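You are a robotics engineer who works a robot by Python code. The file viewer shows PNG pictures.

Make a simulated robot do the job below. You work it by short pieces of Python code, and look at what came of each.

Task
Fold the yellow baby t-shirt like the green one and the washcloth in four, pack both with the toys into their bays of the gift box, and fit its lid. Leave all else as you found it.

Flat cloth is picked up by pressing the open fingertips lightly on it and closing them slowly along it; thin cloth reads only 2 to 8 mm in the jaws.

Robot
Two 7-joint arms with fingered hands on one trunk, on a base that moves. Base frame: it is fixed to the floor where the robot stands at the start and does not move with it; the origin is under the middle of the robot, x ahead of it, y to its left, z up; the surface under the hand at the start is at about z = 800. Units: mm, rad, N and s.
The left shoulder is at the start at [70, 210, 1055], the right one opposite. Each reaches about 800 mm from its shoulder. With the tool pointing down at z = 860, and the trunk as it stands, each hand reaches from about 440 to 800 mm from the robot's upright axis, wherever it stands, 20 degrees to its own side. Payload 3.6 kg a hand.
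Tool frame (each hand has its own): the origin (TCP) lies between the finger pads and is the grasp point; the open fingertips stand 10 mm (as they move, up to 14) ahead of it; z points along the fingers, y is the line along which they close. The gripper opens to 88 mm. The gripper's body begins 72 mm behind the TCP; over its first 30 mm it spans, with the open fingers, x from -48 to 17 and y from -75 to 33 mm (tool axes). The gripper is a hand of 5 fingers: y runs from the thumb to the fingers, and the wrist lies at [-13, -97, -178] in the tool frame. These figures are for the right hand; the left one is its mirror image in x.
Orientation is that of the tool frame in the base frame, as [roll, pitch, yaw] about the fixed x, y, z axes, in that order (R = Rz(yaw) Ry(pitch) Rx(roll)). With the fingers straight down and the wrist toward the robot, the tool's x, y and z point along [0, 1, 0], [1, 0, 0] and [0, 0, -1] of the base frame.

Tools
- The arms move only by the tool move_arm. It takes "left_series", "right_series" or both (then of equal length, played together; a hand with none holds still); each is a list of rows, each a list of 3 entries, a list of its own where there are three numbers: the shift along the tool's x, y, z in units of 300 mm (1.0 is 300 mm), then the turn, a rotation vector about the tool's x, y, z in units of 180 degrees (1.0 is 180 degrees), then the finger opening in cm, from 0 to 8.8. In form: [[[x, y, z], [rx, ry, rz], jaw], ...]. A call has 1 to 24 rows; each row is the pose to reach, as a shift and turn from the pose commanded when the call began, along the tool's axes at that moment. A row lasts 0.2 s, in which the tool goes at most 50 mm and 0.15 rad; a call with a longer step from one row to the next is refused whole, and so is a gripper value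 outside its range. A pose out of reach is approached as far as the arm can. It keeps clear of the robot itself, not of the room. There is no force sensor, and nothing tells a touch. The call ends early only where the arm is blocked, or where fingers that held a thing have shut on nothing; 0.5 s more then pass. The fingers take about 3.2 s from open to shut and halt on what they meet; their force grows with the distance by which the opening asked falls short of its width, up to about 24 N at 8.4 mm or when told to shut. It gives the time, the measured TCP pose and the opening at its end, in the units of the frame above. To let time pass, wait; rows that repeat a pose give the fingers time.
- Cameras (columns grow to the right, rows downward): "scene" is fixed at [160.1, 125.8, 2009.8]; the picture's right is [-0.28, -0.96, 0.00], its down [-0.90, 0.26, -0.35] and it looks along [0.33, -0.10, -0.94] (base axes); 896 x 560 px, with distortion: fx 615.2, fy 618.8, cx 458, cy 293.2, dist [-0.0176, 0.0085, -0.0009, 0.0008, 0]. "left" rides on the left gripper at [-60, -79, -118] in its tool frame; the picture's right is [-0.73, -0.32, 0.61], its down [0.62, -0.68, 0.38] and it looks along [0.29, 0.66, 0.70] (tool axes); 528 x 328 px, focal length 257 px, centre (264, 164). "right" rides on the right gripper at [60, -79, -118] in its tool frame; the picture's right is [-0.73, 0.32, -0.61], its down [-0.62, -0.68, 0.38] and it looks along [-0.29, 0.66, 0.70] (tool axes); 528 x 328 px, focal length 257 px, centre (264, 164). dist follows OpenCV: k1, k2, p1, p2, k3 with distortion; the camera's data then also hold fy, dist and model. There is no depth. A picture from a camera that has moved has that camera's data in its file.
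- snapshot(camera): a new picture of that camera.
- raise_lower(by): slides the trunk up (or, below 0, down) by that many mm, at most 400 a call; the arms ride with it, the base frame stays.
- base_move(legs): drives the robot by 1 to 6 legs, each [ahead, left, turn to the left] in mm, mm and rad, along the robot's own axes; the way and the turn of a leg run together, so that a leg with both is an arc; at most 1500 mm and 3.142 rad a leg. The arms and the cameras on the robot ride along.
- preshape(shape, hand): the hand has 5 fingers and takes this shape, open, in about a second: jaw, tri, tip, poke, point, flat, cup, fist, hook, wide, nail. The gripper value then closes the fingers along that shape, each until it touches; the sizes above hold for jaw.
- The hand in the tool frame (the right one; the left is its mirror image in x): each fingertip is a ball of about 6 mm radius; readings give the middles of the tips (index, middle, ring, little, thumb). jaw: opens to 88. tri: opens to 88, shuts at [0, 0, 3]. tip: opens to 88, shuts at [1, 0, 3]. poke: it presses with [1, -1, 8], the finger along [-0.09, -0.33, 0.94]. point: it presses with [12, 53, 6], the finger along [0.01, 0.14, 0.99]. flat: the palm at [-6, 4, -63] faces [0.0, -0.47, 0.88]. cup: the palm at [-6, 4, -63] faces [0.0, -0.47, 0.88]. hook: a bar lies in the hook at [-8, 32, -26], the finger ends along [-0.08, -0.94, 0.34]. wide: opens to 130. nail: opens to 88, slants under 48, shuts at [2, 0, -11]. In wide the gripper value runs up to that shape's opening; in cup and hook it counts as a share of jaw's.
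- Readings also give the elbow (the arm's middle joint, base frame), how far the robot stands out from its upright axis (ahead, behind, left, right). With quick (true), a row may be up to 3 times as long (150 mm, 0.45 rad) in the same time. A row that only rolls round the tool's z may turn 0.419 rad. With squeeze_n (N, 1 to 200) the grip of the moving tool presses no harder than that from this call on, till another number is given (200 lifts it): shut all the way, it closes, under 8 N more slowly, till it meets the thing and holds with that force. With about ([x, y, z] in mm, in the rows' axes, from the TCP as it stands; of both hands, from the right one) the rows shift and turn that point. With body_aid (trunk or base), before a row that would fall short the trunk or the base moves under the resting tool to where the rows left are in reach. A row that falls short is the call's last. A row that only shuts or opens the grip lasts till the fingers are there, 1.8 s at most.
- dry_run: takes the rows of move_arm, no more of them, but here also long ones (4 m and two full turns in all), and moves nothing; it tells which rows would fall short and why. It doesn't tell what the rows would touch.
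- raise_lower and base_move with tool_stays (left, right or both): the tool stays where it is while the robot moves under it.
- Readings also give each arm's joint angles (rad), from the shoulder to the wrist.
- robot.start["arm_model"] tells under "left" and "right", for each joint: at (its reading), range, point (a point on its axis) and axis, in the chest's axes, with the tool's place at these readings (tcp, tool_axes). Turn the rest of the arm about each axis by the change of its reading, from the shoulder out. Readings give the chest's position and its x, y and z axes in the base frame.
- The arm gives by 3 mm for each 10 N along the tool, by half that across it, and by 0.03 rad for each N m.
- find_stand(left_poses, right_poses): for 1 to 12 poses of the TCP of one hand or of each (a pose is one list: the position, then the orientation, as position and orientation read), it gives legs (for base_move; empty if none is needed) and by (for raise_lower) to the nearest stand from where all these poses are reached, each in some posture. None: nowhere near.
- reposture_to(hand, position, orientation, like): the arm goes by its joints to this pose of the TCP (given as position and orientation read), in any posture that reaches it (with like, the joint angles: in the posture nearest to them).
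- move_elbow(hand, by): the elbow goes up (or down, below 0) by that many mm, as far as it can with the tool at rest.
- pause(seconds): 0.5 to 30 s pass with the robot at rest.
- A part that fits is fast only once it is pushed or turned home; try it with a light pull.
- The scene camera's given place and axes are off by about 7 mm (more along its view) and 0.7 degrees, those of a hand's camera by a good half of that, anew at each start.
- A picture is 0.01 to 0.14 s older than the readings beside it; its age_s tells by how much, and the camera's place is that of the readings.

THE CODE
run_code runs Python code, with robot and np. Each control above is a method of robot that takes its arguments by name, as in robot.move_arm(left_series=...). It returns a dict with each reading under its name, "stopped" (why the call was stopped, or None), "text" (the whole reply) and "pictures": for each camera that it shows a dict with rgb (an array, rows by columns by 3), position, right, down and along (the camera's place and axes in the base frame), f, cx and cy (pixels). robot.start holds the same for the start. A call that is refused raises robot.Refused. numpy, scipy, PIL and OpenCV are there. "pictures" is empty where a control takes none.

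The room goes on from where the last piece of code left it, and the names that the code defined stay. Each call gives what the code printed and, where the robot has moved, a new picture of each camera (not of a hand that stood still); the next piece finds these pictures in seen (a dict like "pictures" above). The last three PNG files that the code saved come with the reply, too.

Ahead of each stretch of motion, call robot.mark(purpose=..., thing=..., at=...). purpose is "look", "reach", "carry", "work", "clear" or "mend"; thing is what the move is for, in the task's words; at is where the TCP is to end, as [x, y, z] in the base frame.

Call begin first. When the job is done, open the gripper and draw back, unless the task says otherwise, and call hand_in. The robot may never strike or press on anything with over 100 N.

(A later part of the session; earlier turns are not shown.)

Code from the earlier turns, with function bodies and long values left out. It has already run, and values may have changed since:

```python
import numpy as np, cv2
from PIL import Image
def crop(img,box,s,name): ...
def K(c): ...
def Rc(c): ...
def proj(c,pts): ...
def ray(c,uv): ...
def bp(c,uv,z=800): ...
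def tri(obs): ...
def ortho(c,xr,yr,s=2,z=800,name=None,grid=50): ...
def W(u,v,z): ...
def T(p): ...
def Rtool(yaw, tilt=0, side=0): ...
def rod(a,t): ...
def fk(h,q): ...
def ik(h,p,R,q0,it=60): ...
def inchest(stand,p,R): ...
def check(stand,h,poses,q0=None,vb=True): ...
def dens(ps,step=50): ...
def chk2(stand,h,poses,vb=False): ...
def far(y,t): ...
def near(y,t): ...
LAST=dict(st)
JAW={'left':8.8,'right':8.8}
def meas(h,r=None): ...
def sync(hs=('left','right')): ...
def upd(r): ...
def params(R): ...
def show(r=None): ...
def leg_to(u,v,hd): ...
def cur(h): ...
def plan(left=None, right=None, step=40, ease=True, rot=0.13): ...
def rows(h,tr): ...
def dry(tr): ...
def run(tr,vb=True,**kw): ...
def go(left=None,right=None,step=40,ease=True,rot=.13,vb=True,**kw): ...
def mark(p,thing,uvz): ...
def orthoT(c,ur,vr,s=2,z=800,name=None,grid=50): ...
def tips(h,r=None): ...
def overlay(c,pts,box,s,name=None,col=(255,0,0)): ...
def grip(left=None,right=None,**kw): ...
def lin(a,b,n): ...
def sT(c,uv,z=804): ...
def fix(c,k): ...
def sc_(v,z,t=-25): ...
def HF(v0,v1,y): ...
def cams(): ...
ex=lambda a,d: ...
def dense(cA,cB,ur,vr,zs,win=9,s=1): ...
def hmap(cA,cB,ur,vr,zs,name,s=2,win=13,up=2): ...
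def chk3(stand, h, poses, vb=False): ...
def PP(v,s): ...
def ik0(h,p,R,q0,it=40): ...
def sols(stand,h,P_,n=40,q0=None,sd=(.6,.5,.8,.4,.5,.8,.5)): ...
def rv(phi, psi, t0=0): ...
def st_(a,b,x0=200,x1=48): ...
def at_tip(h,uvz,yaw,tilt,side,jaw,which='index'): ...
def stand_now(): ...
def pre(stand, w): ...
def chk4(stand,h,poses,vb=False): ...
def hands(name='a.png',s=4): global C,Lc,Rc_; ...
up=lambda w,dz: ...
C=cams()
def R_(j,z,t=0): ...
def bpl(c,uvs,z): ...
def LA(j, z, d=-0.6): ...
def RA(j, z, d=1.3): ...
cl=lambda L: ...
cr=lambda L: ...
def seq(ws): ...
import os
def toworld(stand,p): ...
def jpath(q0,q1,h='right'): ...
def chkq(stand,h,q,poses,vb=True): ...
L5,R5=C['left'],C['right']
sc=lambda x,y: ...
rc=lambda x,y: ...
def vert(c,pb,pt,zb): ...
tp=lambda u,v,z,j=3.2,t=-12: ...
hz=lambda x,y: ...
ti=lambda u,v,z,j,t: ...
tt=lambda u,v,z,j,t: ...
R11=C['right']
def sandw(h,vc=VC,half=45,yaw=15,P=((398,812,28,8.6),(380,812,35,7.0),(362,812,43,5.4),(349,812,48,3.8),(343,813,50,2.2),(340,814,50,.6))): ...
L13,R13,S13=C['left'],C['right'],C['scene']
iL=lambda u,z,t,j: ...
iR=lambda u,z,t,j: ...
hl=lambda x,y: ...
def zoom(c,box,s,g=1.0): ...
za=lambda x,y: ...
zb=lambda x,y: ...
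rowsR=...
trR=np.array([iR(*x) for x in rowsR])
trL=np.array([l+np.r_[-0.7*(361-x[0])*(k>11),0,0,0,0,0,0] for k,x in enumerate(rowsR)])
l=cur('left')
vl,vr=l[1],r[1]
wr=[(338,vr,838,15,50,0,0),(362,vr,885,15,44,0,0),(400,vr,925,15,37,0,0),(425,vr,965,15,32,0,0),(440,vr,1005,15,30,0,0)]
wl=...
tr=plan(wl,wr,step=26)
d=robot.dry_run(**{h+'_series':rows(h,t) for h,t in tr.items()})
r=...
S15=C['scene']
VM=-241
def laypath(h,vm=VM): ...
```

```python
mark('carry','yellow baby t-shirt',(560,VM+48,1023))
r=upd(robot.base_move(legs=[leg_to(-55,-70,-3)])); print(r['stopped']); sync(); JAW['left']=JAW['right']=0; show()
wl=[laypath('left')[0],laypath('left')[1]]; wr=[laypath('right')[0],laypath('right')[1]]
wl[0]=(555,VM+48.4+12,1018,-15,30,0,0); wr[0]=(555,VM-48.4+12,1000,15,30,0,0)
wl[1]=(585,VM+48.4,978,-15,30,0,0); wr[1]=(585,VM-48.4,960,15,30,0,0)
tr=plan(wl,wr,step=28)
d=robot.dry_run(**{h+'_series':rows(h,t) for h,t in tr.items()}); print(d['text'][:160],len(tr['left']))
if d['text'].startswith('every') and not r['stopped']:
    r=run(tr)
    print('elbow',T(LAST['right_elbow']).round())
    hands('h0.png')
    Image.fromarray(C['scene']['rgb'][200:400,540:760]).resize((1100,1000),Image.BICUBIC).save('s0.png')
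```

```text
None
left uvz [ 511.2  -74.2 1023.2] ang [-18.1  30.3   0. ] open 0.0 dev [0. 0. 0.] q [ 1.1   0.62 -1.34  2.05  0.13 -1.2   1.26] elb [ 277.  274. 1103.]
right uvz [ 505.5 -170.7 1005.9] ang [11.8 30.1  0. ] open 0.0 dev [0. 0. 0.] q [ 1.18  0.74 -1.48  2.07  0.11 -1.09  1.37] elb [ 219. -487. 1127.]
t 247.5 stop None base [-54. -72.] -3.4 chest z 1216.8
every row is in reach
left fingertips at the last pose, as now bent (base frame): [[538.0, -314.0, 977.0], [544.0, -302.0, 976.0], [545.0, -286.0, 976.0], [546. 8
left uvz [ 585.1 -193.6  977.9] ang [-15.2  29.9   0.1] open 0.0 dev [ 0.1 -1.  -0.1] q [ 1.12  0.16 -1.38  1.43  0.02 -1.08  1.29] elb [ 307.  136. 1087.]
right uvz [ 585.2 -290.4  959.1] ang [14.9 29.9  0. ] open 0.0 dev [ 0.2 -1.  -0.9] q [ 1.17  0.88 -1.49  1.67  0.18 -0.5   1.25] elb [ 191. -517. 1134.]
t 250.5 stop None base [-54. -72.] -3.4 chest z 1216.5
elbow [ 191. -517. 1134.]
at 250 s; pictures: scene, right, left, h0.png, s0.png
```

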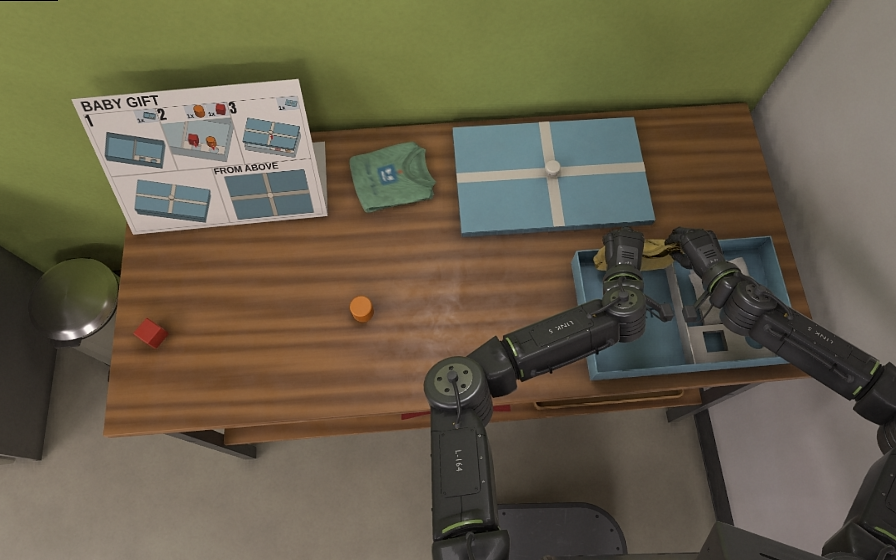

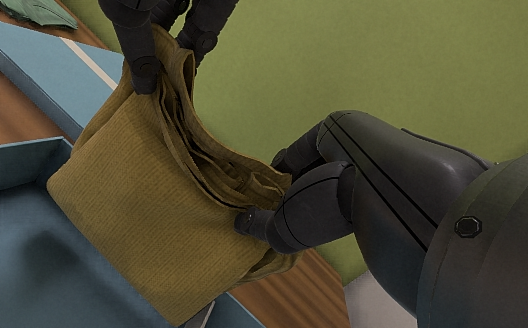

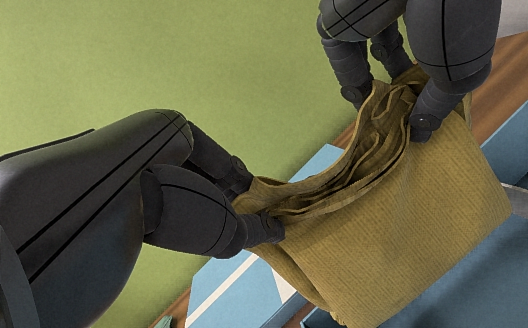

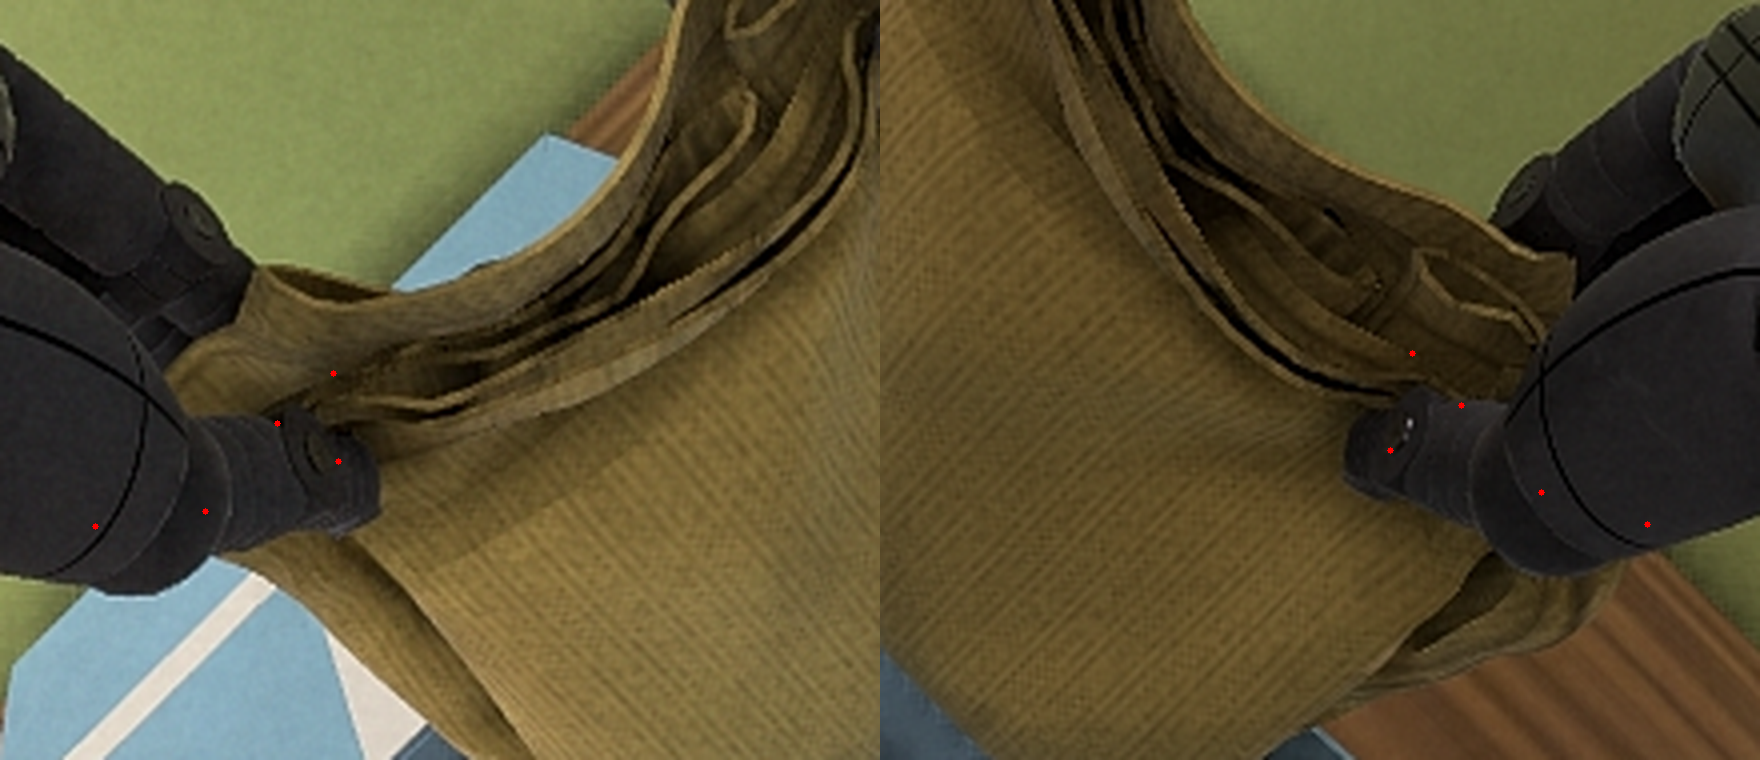

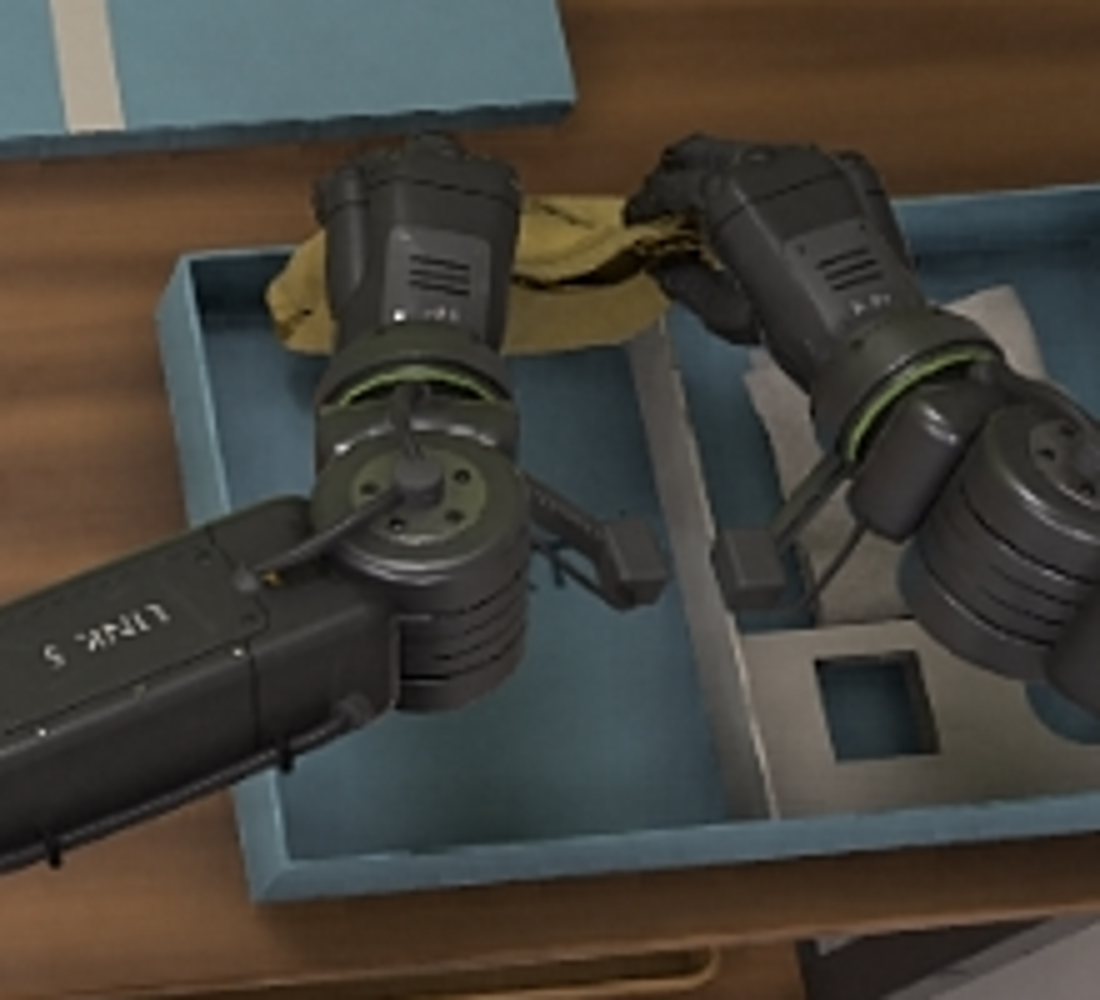

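```python
print('FL inner foot',T(bp(R11,(67,60),803)).round(1),'rim',T(bp(R11,(79,17),859)).round(1))
VM=-239
P=[(592,928,30),(580,903,32),(545,872,33),(508,849,32),(488,840,30)]
off=[(0,18),(-5,16),(-12,11),(-17,5),(-18,3)]
wr=[(u,VM-48.4,z,15,t,0,0) for u,z,t in P]; wl=[(u+o[0],VM+48.4,z+o[1],-15,t,0,0) for (u,z,t),o in zip(P,off)]
tr=plan(wl,wr,step=18)
d=robot.dry_run(**{h+'_series':rows(h,t) for h,t in tr.items()}); print(d['text'][:160],len(tr['left']))
if d['text'].startswith('every'):
    mark('carry','yellow baby t-shirt',wl[-1]); r=run(tr)
    hands('h0.png')
    Image.fromarray(C['scene']['rgb'][200:400,540:760]).resize((1100,1000),Image.BICUBIC).save('s0.png')
```

```text
FL inner foot [ 631.8 -143.8  803. ] rim [ 632.9 -142.5  859. ]
every row is in reach
left fingertips at the last pose, as now bent (base frame): [[426.0, -288.0, 842.0], [432.0, -277.0, 841.0], [432.0, -260.0, 841.0], [434. 13
left uvz [ 469.6 -191.4  842.8] ang [-15.3  30.1   0.2] open 0.0 dev [-0.4 -0.8 -0.2] q [ 0.79  0.19 -1.53  1.56 -0.38 -1.18  1.53] elb [ 249.  150. 1003.]
right uvz [ 487.7 -288.3  839.5] ang [14.9 30.2  0.1] open 0.0 dev [-0.3 -0.9 -0.5] q [ 0.61  0.92 -1.23  1.78 -0.39 -0.51  1.52] elb [ 116. -523. 1053.]
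t 253.6 stop None base [-54. -72.] -3.4 chest z 1216.9
at 254 s; pictures: scene, right, left, h0.png, s0.png
```

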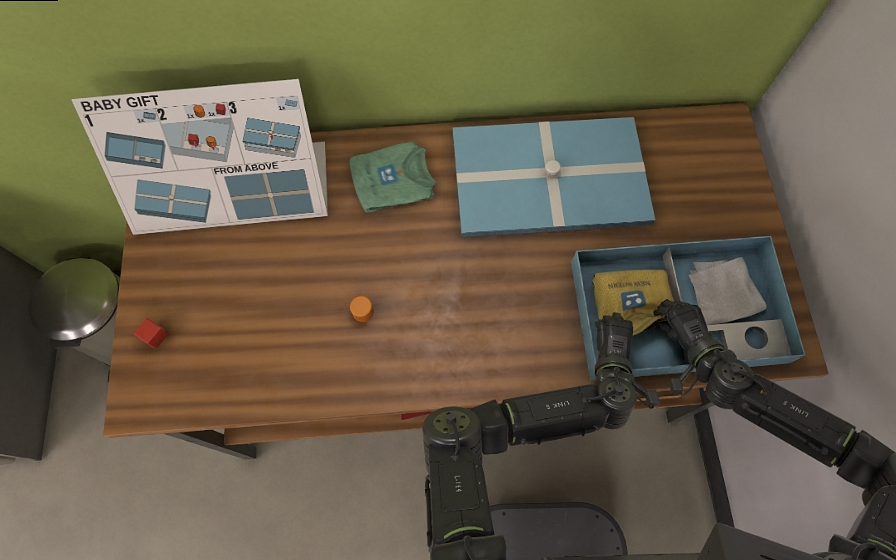

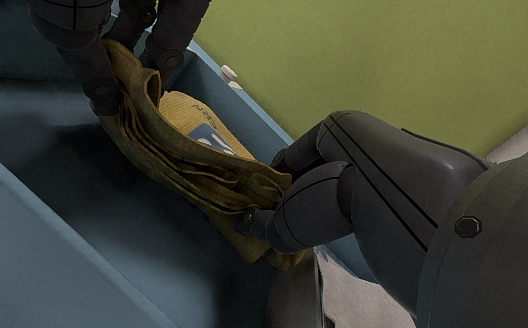

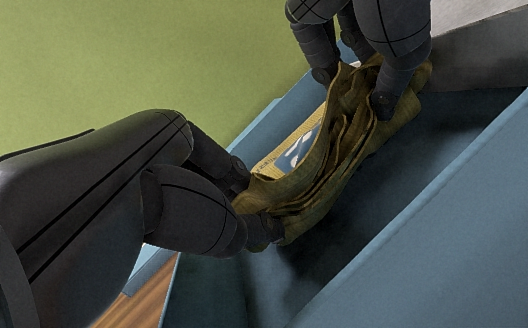

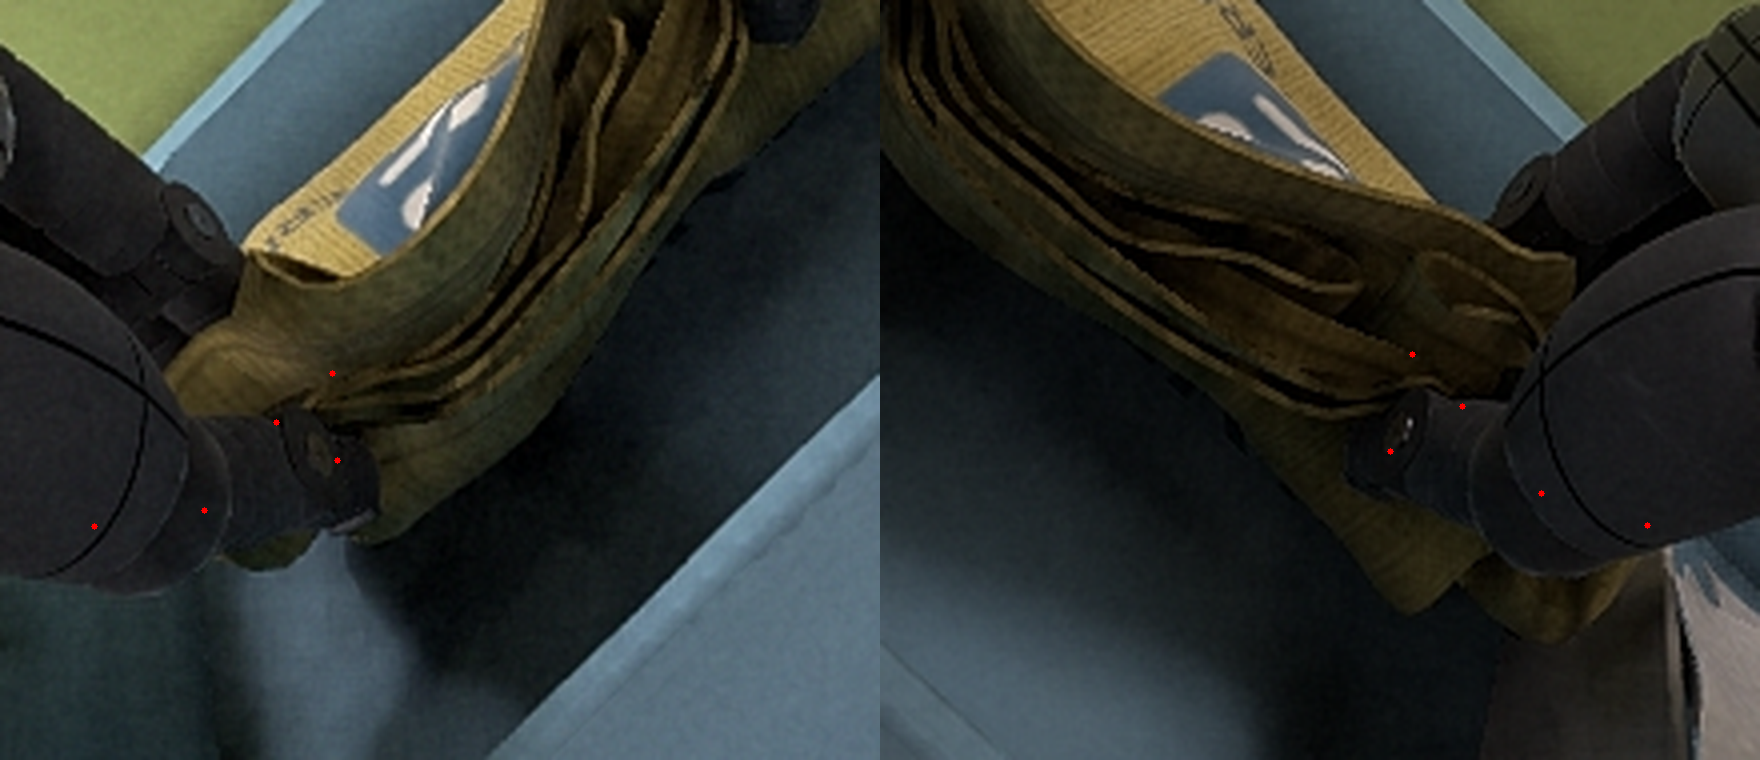

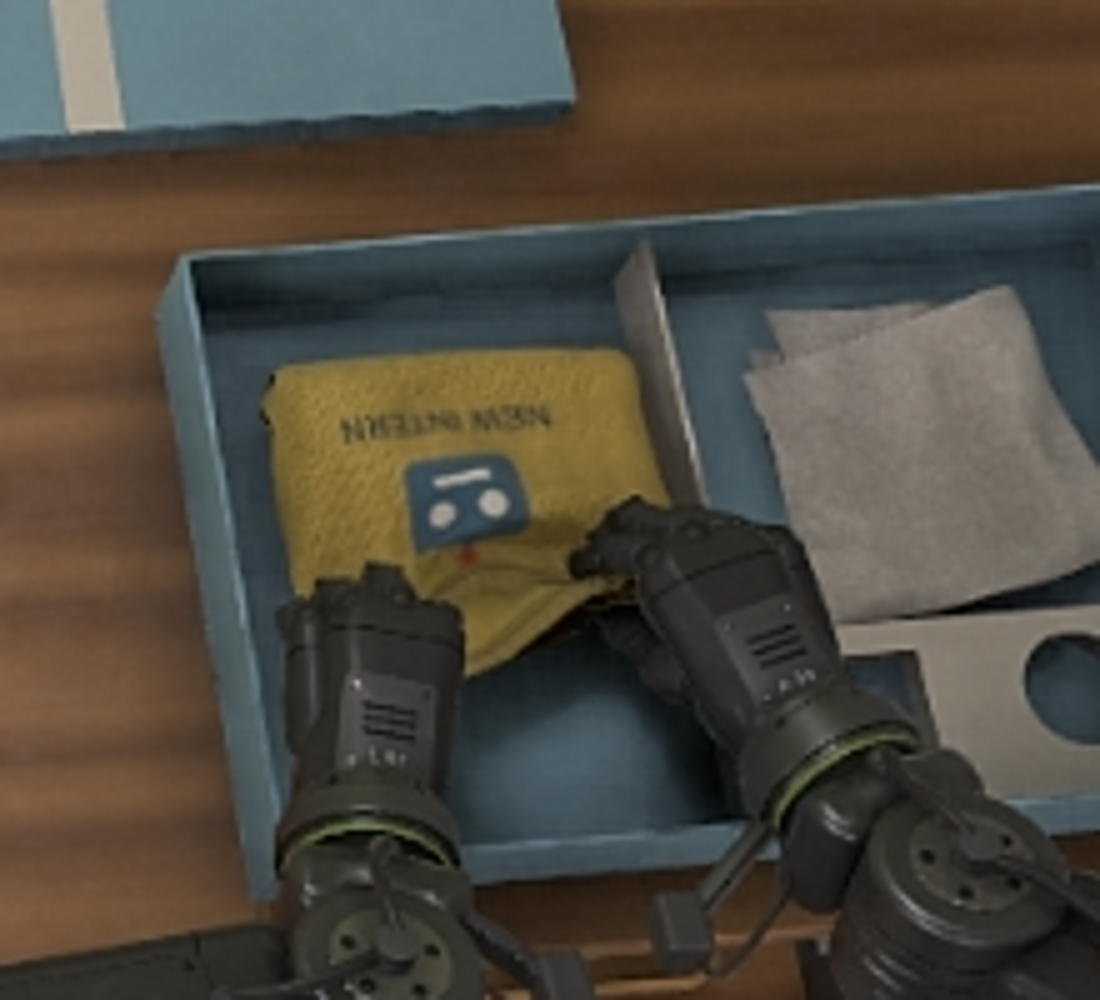

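```python
l=cur('left');r=cur('right')
S_=[(0,-1,0,30,.55),(-1,-2,0,29,1.1),(-3,-2,0,28,1.65),(-6,-2,1,26,2.2),(-11,-1,2,23,2.75),(-17,1,3,19,3.3),(-24,3,5,15,3.8),(-32,5,6,11,4.0),(-38,8,7,8,4.0),(-41,18,7,8,4.0),(-42,42,7,9,4.2),(-38,75,6,11,4.6),(-30,100,5,13,5.0),(-27,108,5,14,5.2)]
trL=np.array([(l[0]+du*.95,l[1],l[2]+dz,-15-dy,t,0,j) for du,dz,dy,t,j in S_])
trR=np.array([(r[0]+du*1.2,r[1],r[2]+dz+(2 if k>2 else 0),15+dy,t,0,j) for k,(du,dz,dy,t,j) in enumerate(S_)])
trL[-3:,1]+=(8,22,28)
tr={'left':trL,'right':trR}
d=robot.dry_run(**{h+'_series':rows(h,t) for h,t in tr.items()}); print(d['text'][:300],len(tr['left']))
if d['text'].startswith('every'):
    mark('clear','yellow baby t-shirt',trL[-1]); r=run(tr)
    hands('h0.png')
    Image.fromarray(C['scene']['rgb'][200:400,540:760]).resize((1100,1000),Image.BICUBIC).save('s0.png')
    o=[]
    for c in (C['left'],C['right']):
        orthoT(c,(370,650),(-350,-130),4,812,'o1.png',grid=20); o.append(np.array(Image.open('o1.png')))
    os.remove('o1.png'); Image.fromarray(np.hstack(o)).save('c.png')
```

```text
every row is in reach
left fingertips at the last pose, as now bent (base frame): [[405.0, -256.0, 948.0], [412.0, -245.0, 947.0], [414.0, -229.0, 950.0], [419.0, -218.0, 961.0], [397.0, -245.0, 945.0]]
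right fingertips at the last pose, as now bent (base frame): [[396.0, -367.0, 947.0], [397.0, -37 14
left uvz [ 444.4 -163.6  950.8] ang [-20.1  13.9   0. ] open 50.7 dev [ 0.1 -1.  -0.2] q [ 1.02  0.32 -1.38  1.92  0.25 -1.41  1.21] elb [ 291.  186. 1065.]
right uvz [ 455.  -288.4  950. ] ang [20.  14.   0.1] open 51.5 dev [-0.6 -1.  -0. ] q [ 1.21  1.12 -1.55  2.09  0.57 -0.72  0.97] elb [ 137. -560. 1161.]
t 257.0 stop None base [-54. -72.] -3.4 chest z 1216.8
at 257 s; pictures: scene, right, left, h0.png, s0.png, c.png
```

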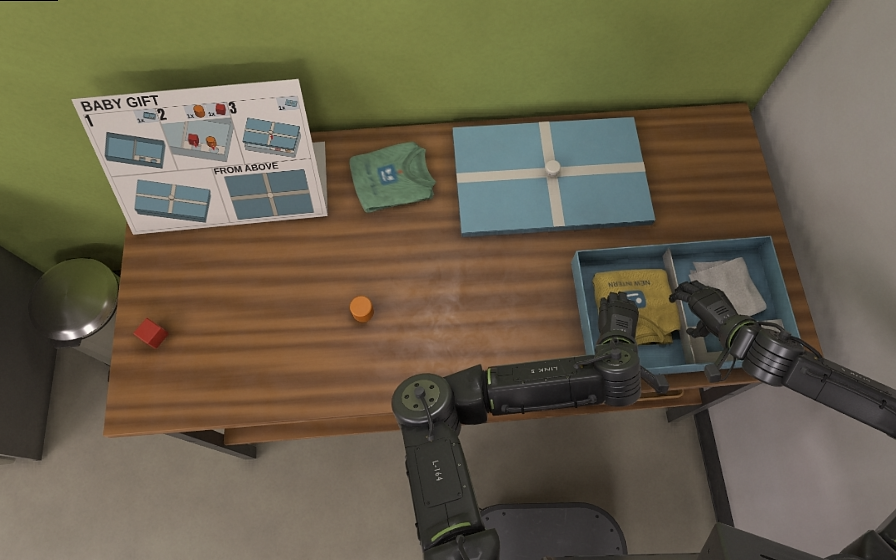

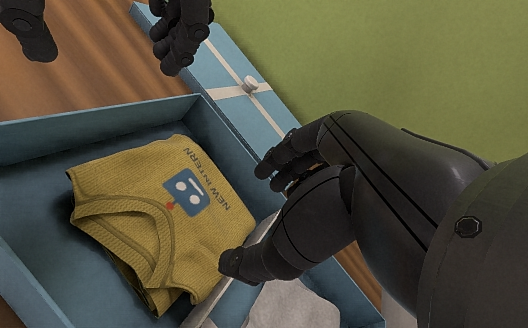

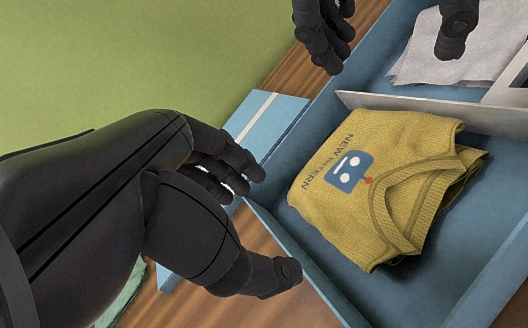

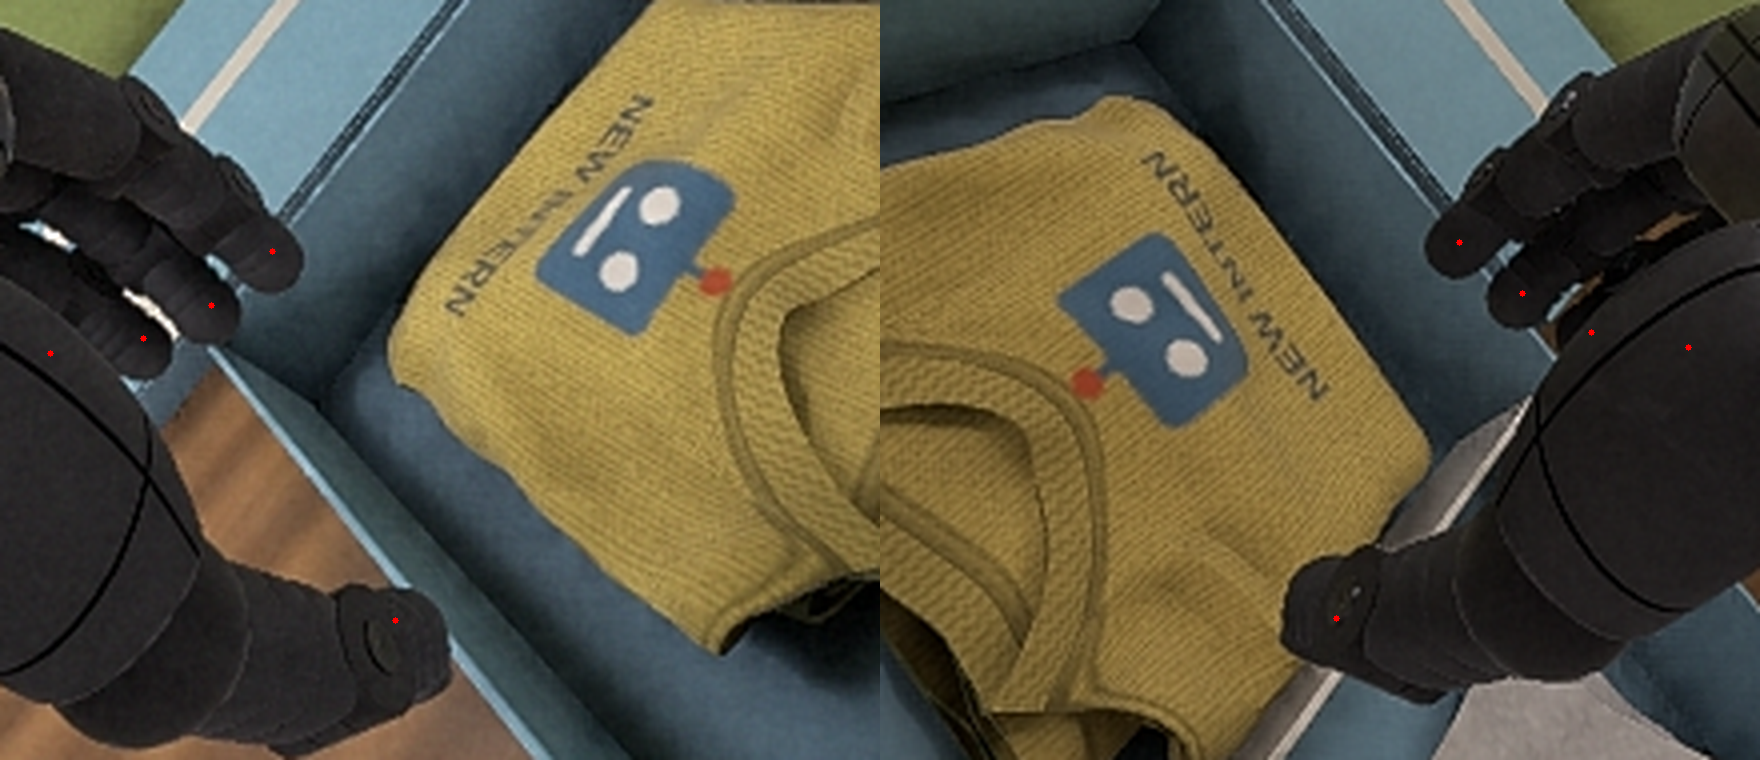

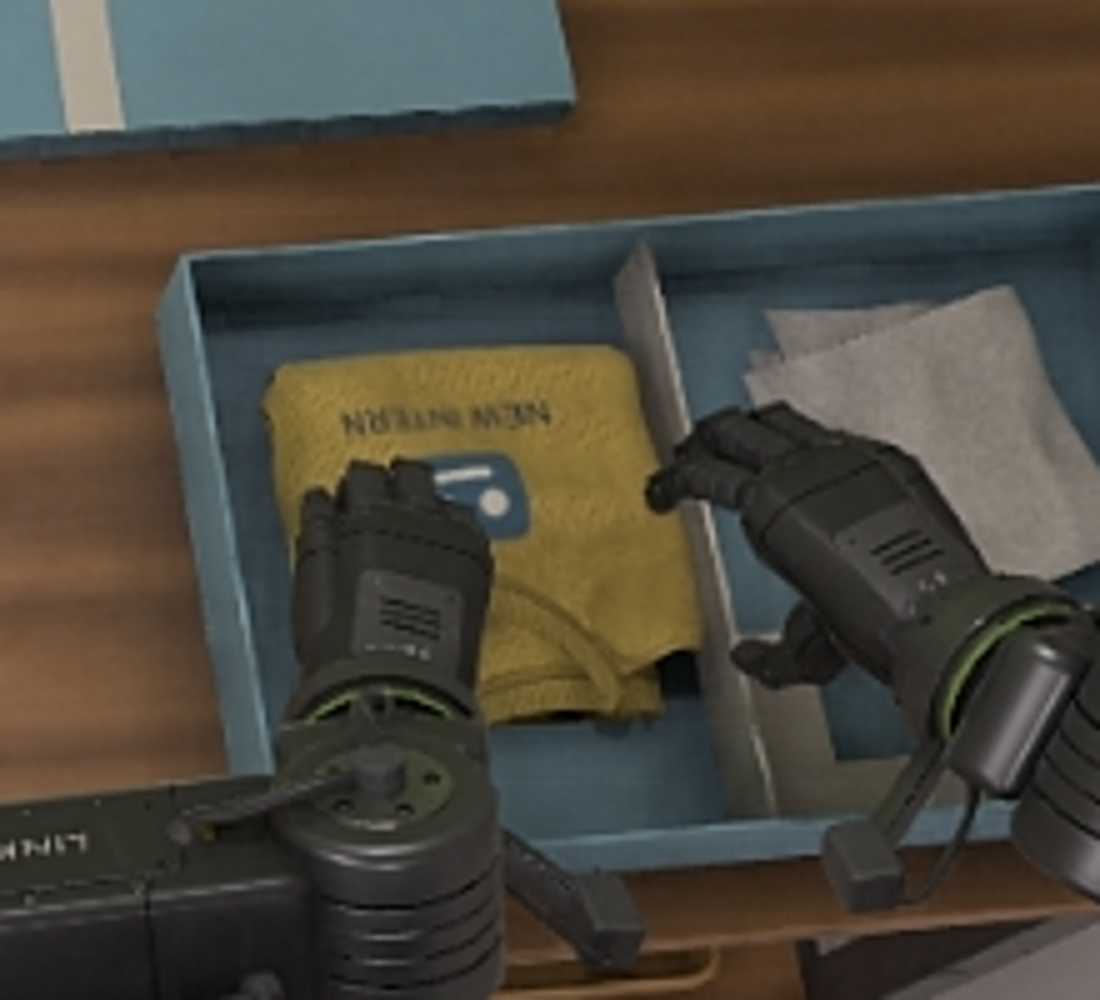

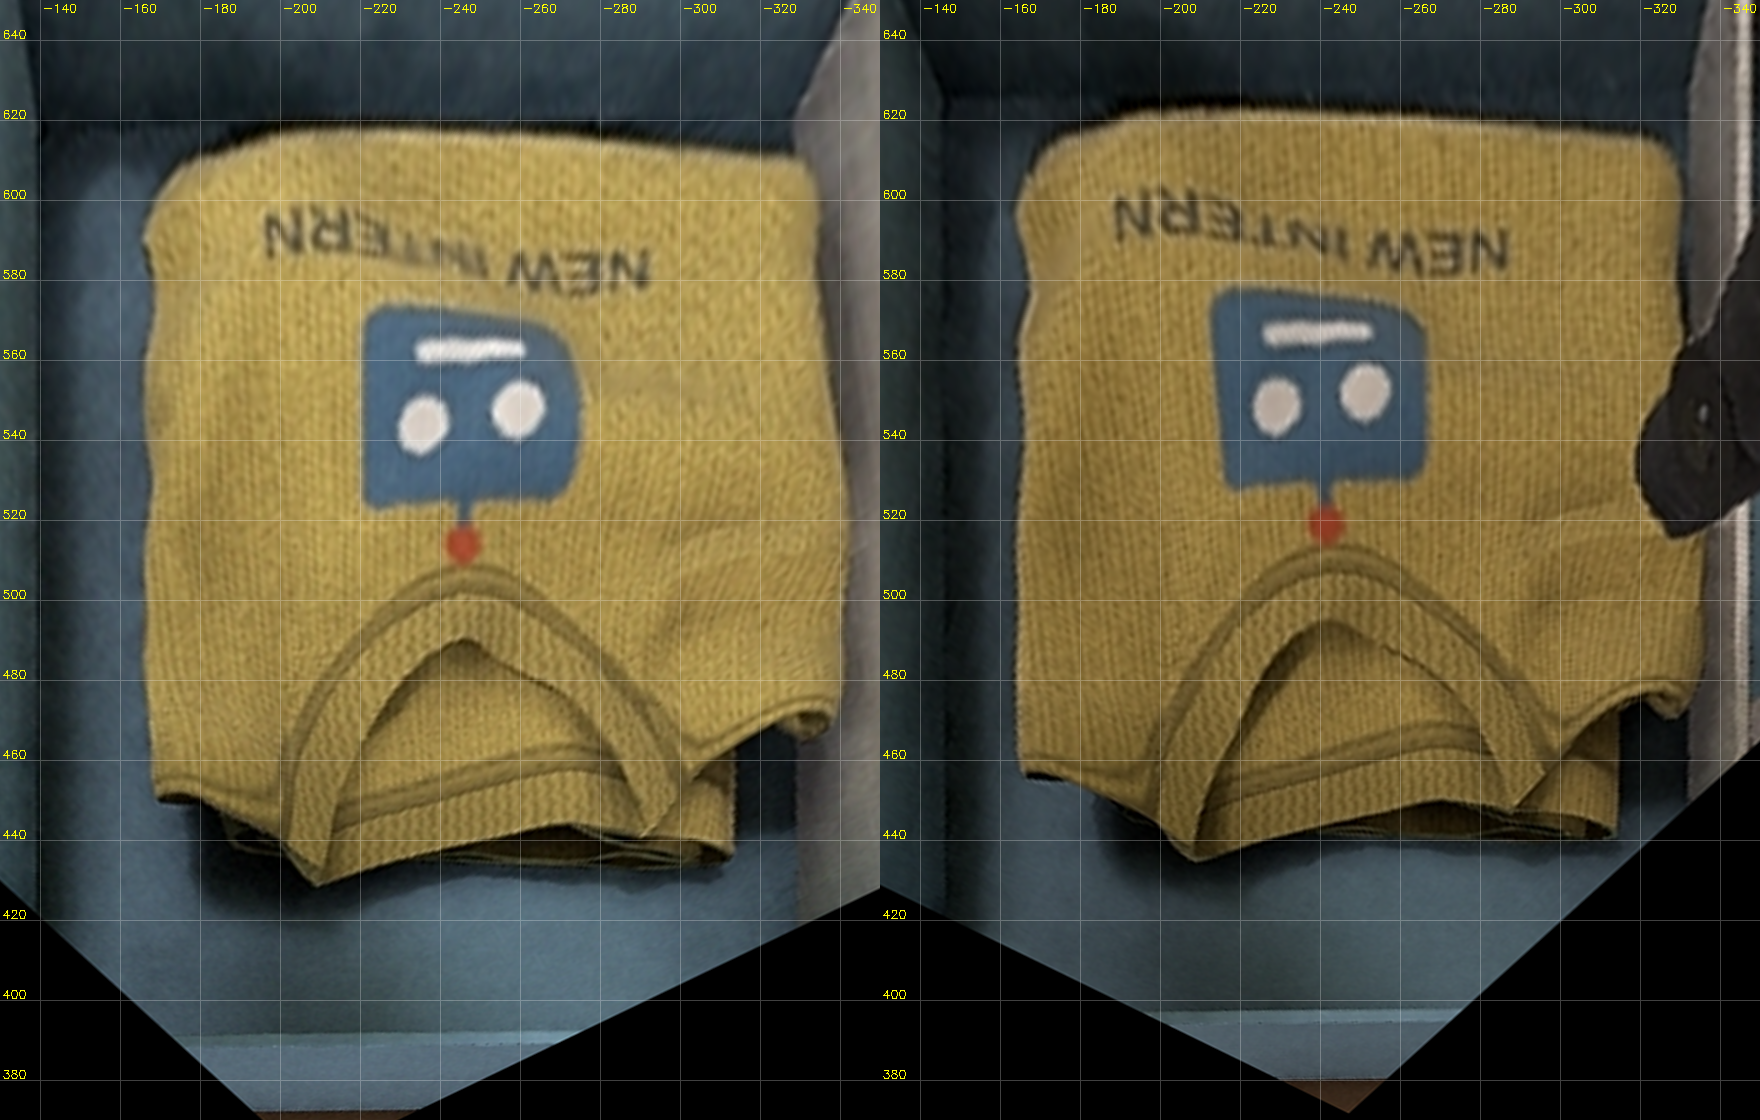

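```python
L16,R16,S16=C['left'],C['right'],C['scene']
o=[]
for c,ur,vr in ((S16,(490,590),(690,790)),(S16,(505,605),(262,362))):
    orthoT(c,ur,vr,8,839,'o1.png',grid=10); o.append(np.array(Image.open('o1.png')))
os.remove('o1.png'); Image.fromarray(np.hstack(o)).save('a.png')
Image.fromarray(np.hstack([zoom(L5,(285,172,355,242),12),zoom(L13,(360,40,430,110),12)])).save('b.png')
```

```text
at 257 s; pictures: a.png, b.png
```

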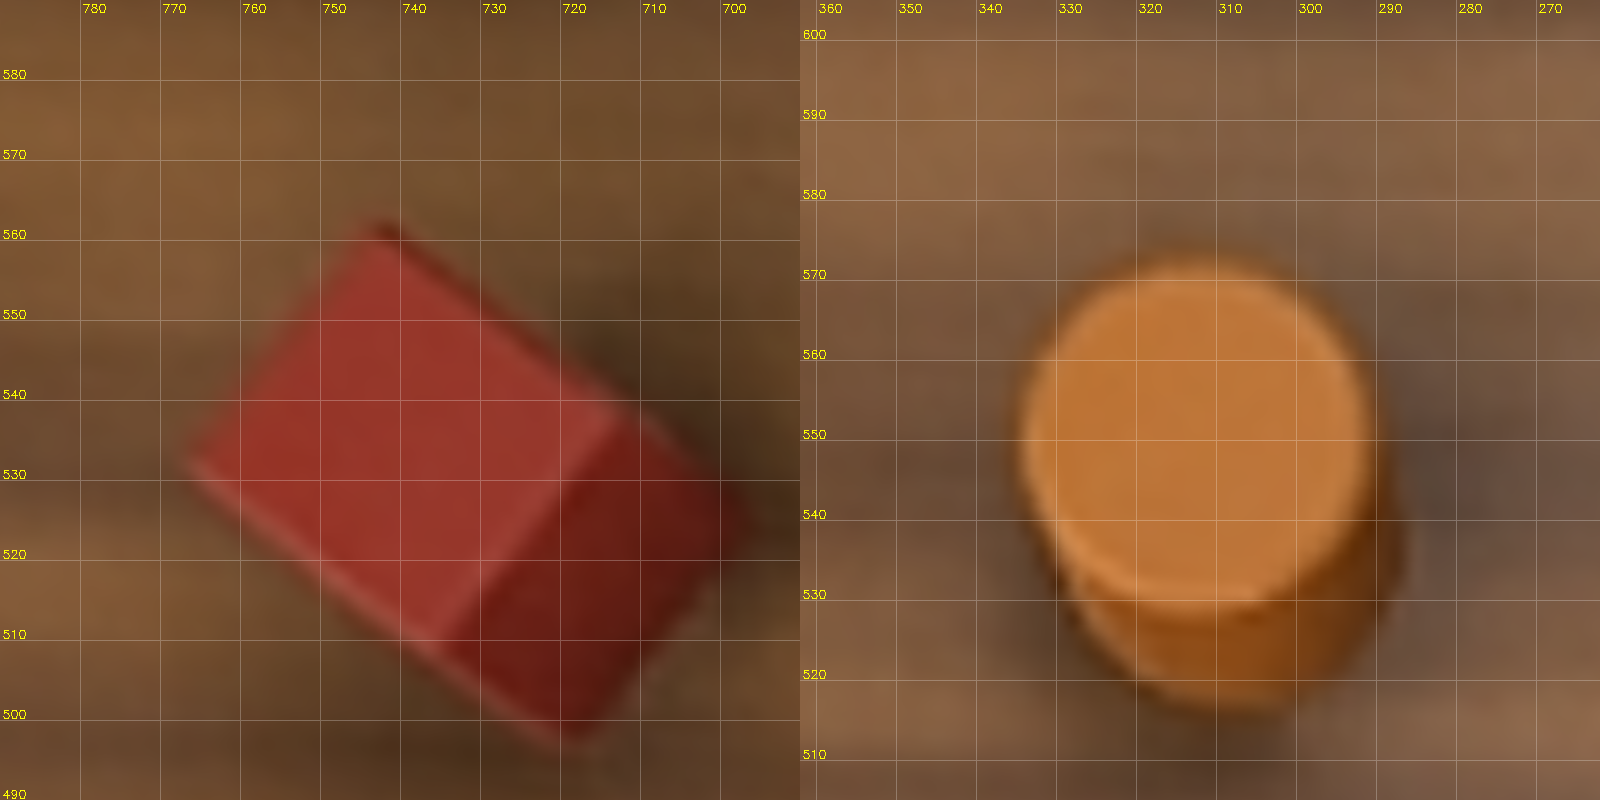

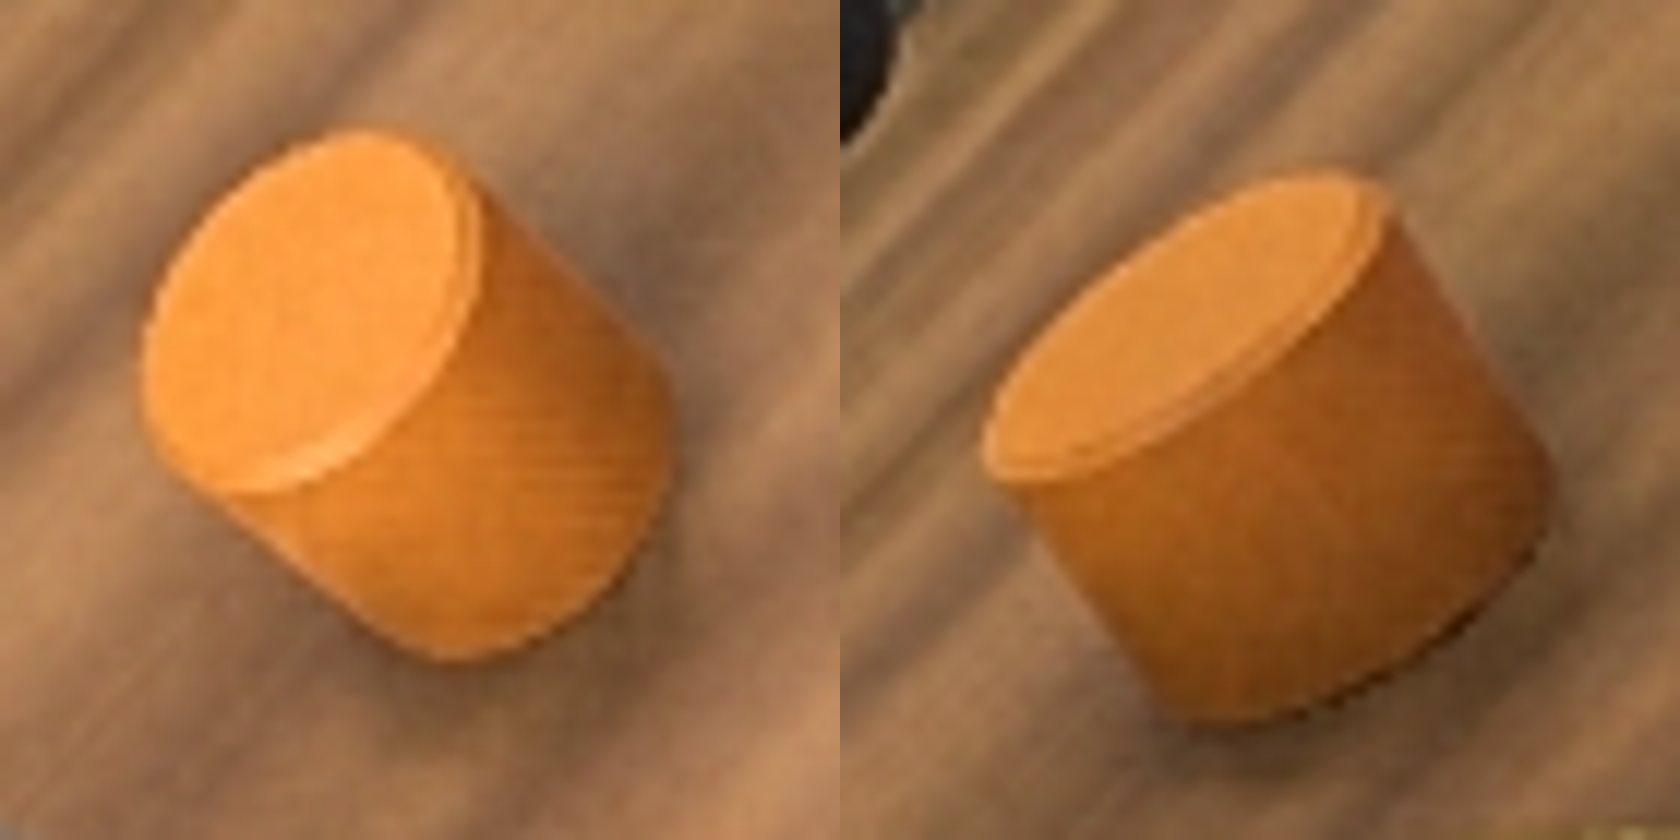

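```python
print('cabinet foot',[T(bp(S16,x,0)).round() for x in ((42,460),(57,340))],'if z=800',[T(bp(S16,x,800)).round() for x in ((42,460),(57,340),(0,245))])
CUBE=np.array([535.6,739.5]);CYL=np.array([550.5,312.5])
for st in ((0,526,0,1217),(-20,500,0,1217),(-20,480,0,1217),(20,480,5,1217)):
    print(st,chk4(st,'left',[(*CUBE,915,-38,0,0),(*CUBE,828,-38,0,0)]),chk4(st,'right',[(*CYL,915,-5,0,0),(*CYL,828,-5,0,0)]))
ql=np.array([1.5,.8,-1.9,1.8,1.5,-.7,-.3]);qr=np.array([1.5,1.,-1.9,1.8,.8,-.7,1.0])
for st in ((40,-50,-15),(60,-60,-20),(60,-70,-10),(60,-100,-10),(70,-60,-5),(40,-80,-25)):
    st=np.array(st+(1217,))
    a,q=chkq(st,'left',ql,[(437,-397,920,-90,0,0),(437,-397,830,-90,0,0)],False)
    out=[]
    for y in (0,-30):
        b,q2=chkq(st,'right',qr,[(437,-483,920,y,0,0),(437,-483,830,y,0,0)],False); out.append((float(b),int(toworld(st,fk('right',q2)[2][3])[1])))
    c,q3=chkq(st,'right',qr,[(845,-125,900,0,0,0),(845,-125,845,0,0,0),(845,-125,930,0,0,0),(506,-341,930,0,0,0),(506,-341,880,0,0,0)],False)
    print(st[:3],'left',a,q.round(2),'right',out,'lid',c)
```

```text
cabinet foot [array([ 420., 1459.,   -0.]), array([ 817., 1466.,    0.])] if z=800 [array([304., 938., 800.]), array([543., 942., 800.]), array([ 770., 1097.,  800.])]
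(0, 526, 0, 1217) (0.61, (6, (535, 739, 915, -38, 0))) (0.29, (6, (550, 312, 915, -5, 0)))
(-20, 500, 0, 1217) (0.61, (6, (535, 739, 915, -38, 0))) (0.29, (6, (550, 312, 915, -5, 0)))
(-20, 480, 0, 1217) (0.61, (6, (535, 739, 915, -38, 0))) (0.27, (6, (550, 312, 915, -5, 0)))
(20, 480, 5, 1217) (0.61, (6, (535, 739, 915, -38, 0))) (0.2, (6, (550, 312, 915, -5, 0)))
[ 40 -50 -15] left 0.18 [ 1.02 -0.22 -1.46  0.9   1.15 -0.79 -0.24] right [(0.57, -563), (0.32, -558)] lid -14.18
[ 60 -60 -20] left 0.36 [ 1.01 -0.04 -1.48  1.18  1.01 -0.81  0.  ] right [(0.54, -569), (0.29, -565)] lid -2.09
[ 60 -70 -10] left 0.15 [ 0.99 -0.25 -1.49  0.99  1.1  -0.81 -0.2 ] right [(0.4, -589), (0.29, -584)] lid -14.71
[  60 -100  -10] left 0.27 [ 0.98 -0.13 -1.5   1.17  1.06 -0.83 -0.12] right [(0.33, -617), (0.2, -609)] lid -14.58
[ 70 -60  -5] left -0.12 [ 0.96 -0.4  -1.5   0.82  1.13 -0.8  -0.31] right [(0.36, -582), (0.25, -578)] lid -1.07
[ 40 -80 -25] left 0.56 [ 1.01  0.16 -1.46  1.33  1.   -0.81  0.05] right [(0.59, -574), (0.26, -570)] lid -3.02
at 257 s; pictures: none, as the robot has not moved
```

```python
st=np.array((-20,480,0,stand_now()[3]))
JAW['left']=5.07;JAW['right']=5.15
pl=pre(st,(524,745,905,-38,3,0,6.4)); pr=pre(st,(540,308,905,-5,3,0,6.8))
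print(np.round(pl),np.round(pr))
tr=plan([pl],[pr],step=42)
d=robot.dry_run(**{h+'_series':rows(h,t) for h,t in tr.items()}); print(d['text'][:60],len(tr['left']))
if d['text'].startswith('every'):
    mark('reach','toys',(524,745,905)); r=run(tr)
    V17=cams()
    if not r['stopped']:
        r=upd(robot.base_move(legs=[leg_to(*st[:3])])); print(r['stopped']); sync(); show()
    hands('h0.png')
    orthoT(C['scene'],(330,660),(-570,-110),3,812,'s0.png',grid=20)
```

```text
[505. 160. 905. -41.   3.   0.   6.] [ 495. -277.  905.   -8.    3.    0.    7.]
every row is in reach
left fingertips at the last pose, as n 10
left uvz [505.2 159.4 905.4] ang [-41.3   3.1   0.3] open 63.4 dev [ 0.7 -0.9  0.4] q [ 1.14  1.12 -1.44  1.7   1.41 -0.64 -0.11] elb [ 190.  388. 1154.]
right uvz [ 494.5 -277.6  904.7] ang [-8.4  2.9 -0. ] open 68.5 dev [-0.1 -0.8 -0.3] q [ 1.18  0.81 -1.52  1.85  0.56 -1.19  1.33] elb [ 207. -502. 1130.]
t 260.3 stop None base [-54. -72.] -3.4 chest z 1216.3
None
left uvz [524.7 742.6 905.3] ang [-37.9   3.    0.3] open 63.4 dev [0. 0. 0.] q [ 1.14  1.12 -1.44  1.7   1.41 -0.64 -0.11] elb [ 196.  952. 1153.]
right uvz [539.8 305.3 904.6] ang [-5.   2.9  0.1] open 68.5 dev [0. 0. 0.] q [ 1.18  0.81 -1.52  1.85  0.56 -1.19  1.33] elb [ 266.   65. 1130.]
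t 263.7 stop None base [-18. 483.] -0.2 chest z 1216.3
at 264 s; pictures: scene, right, left, h0.png, s0.png
```

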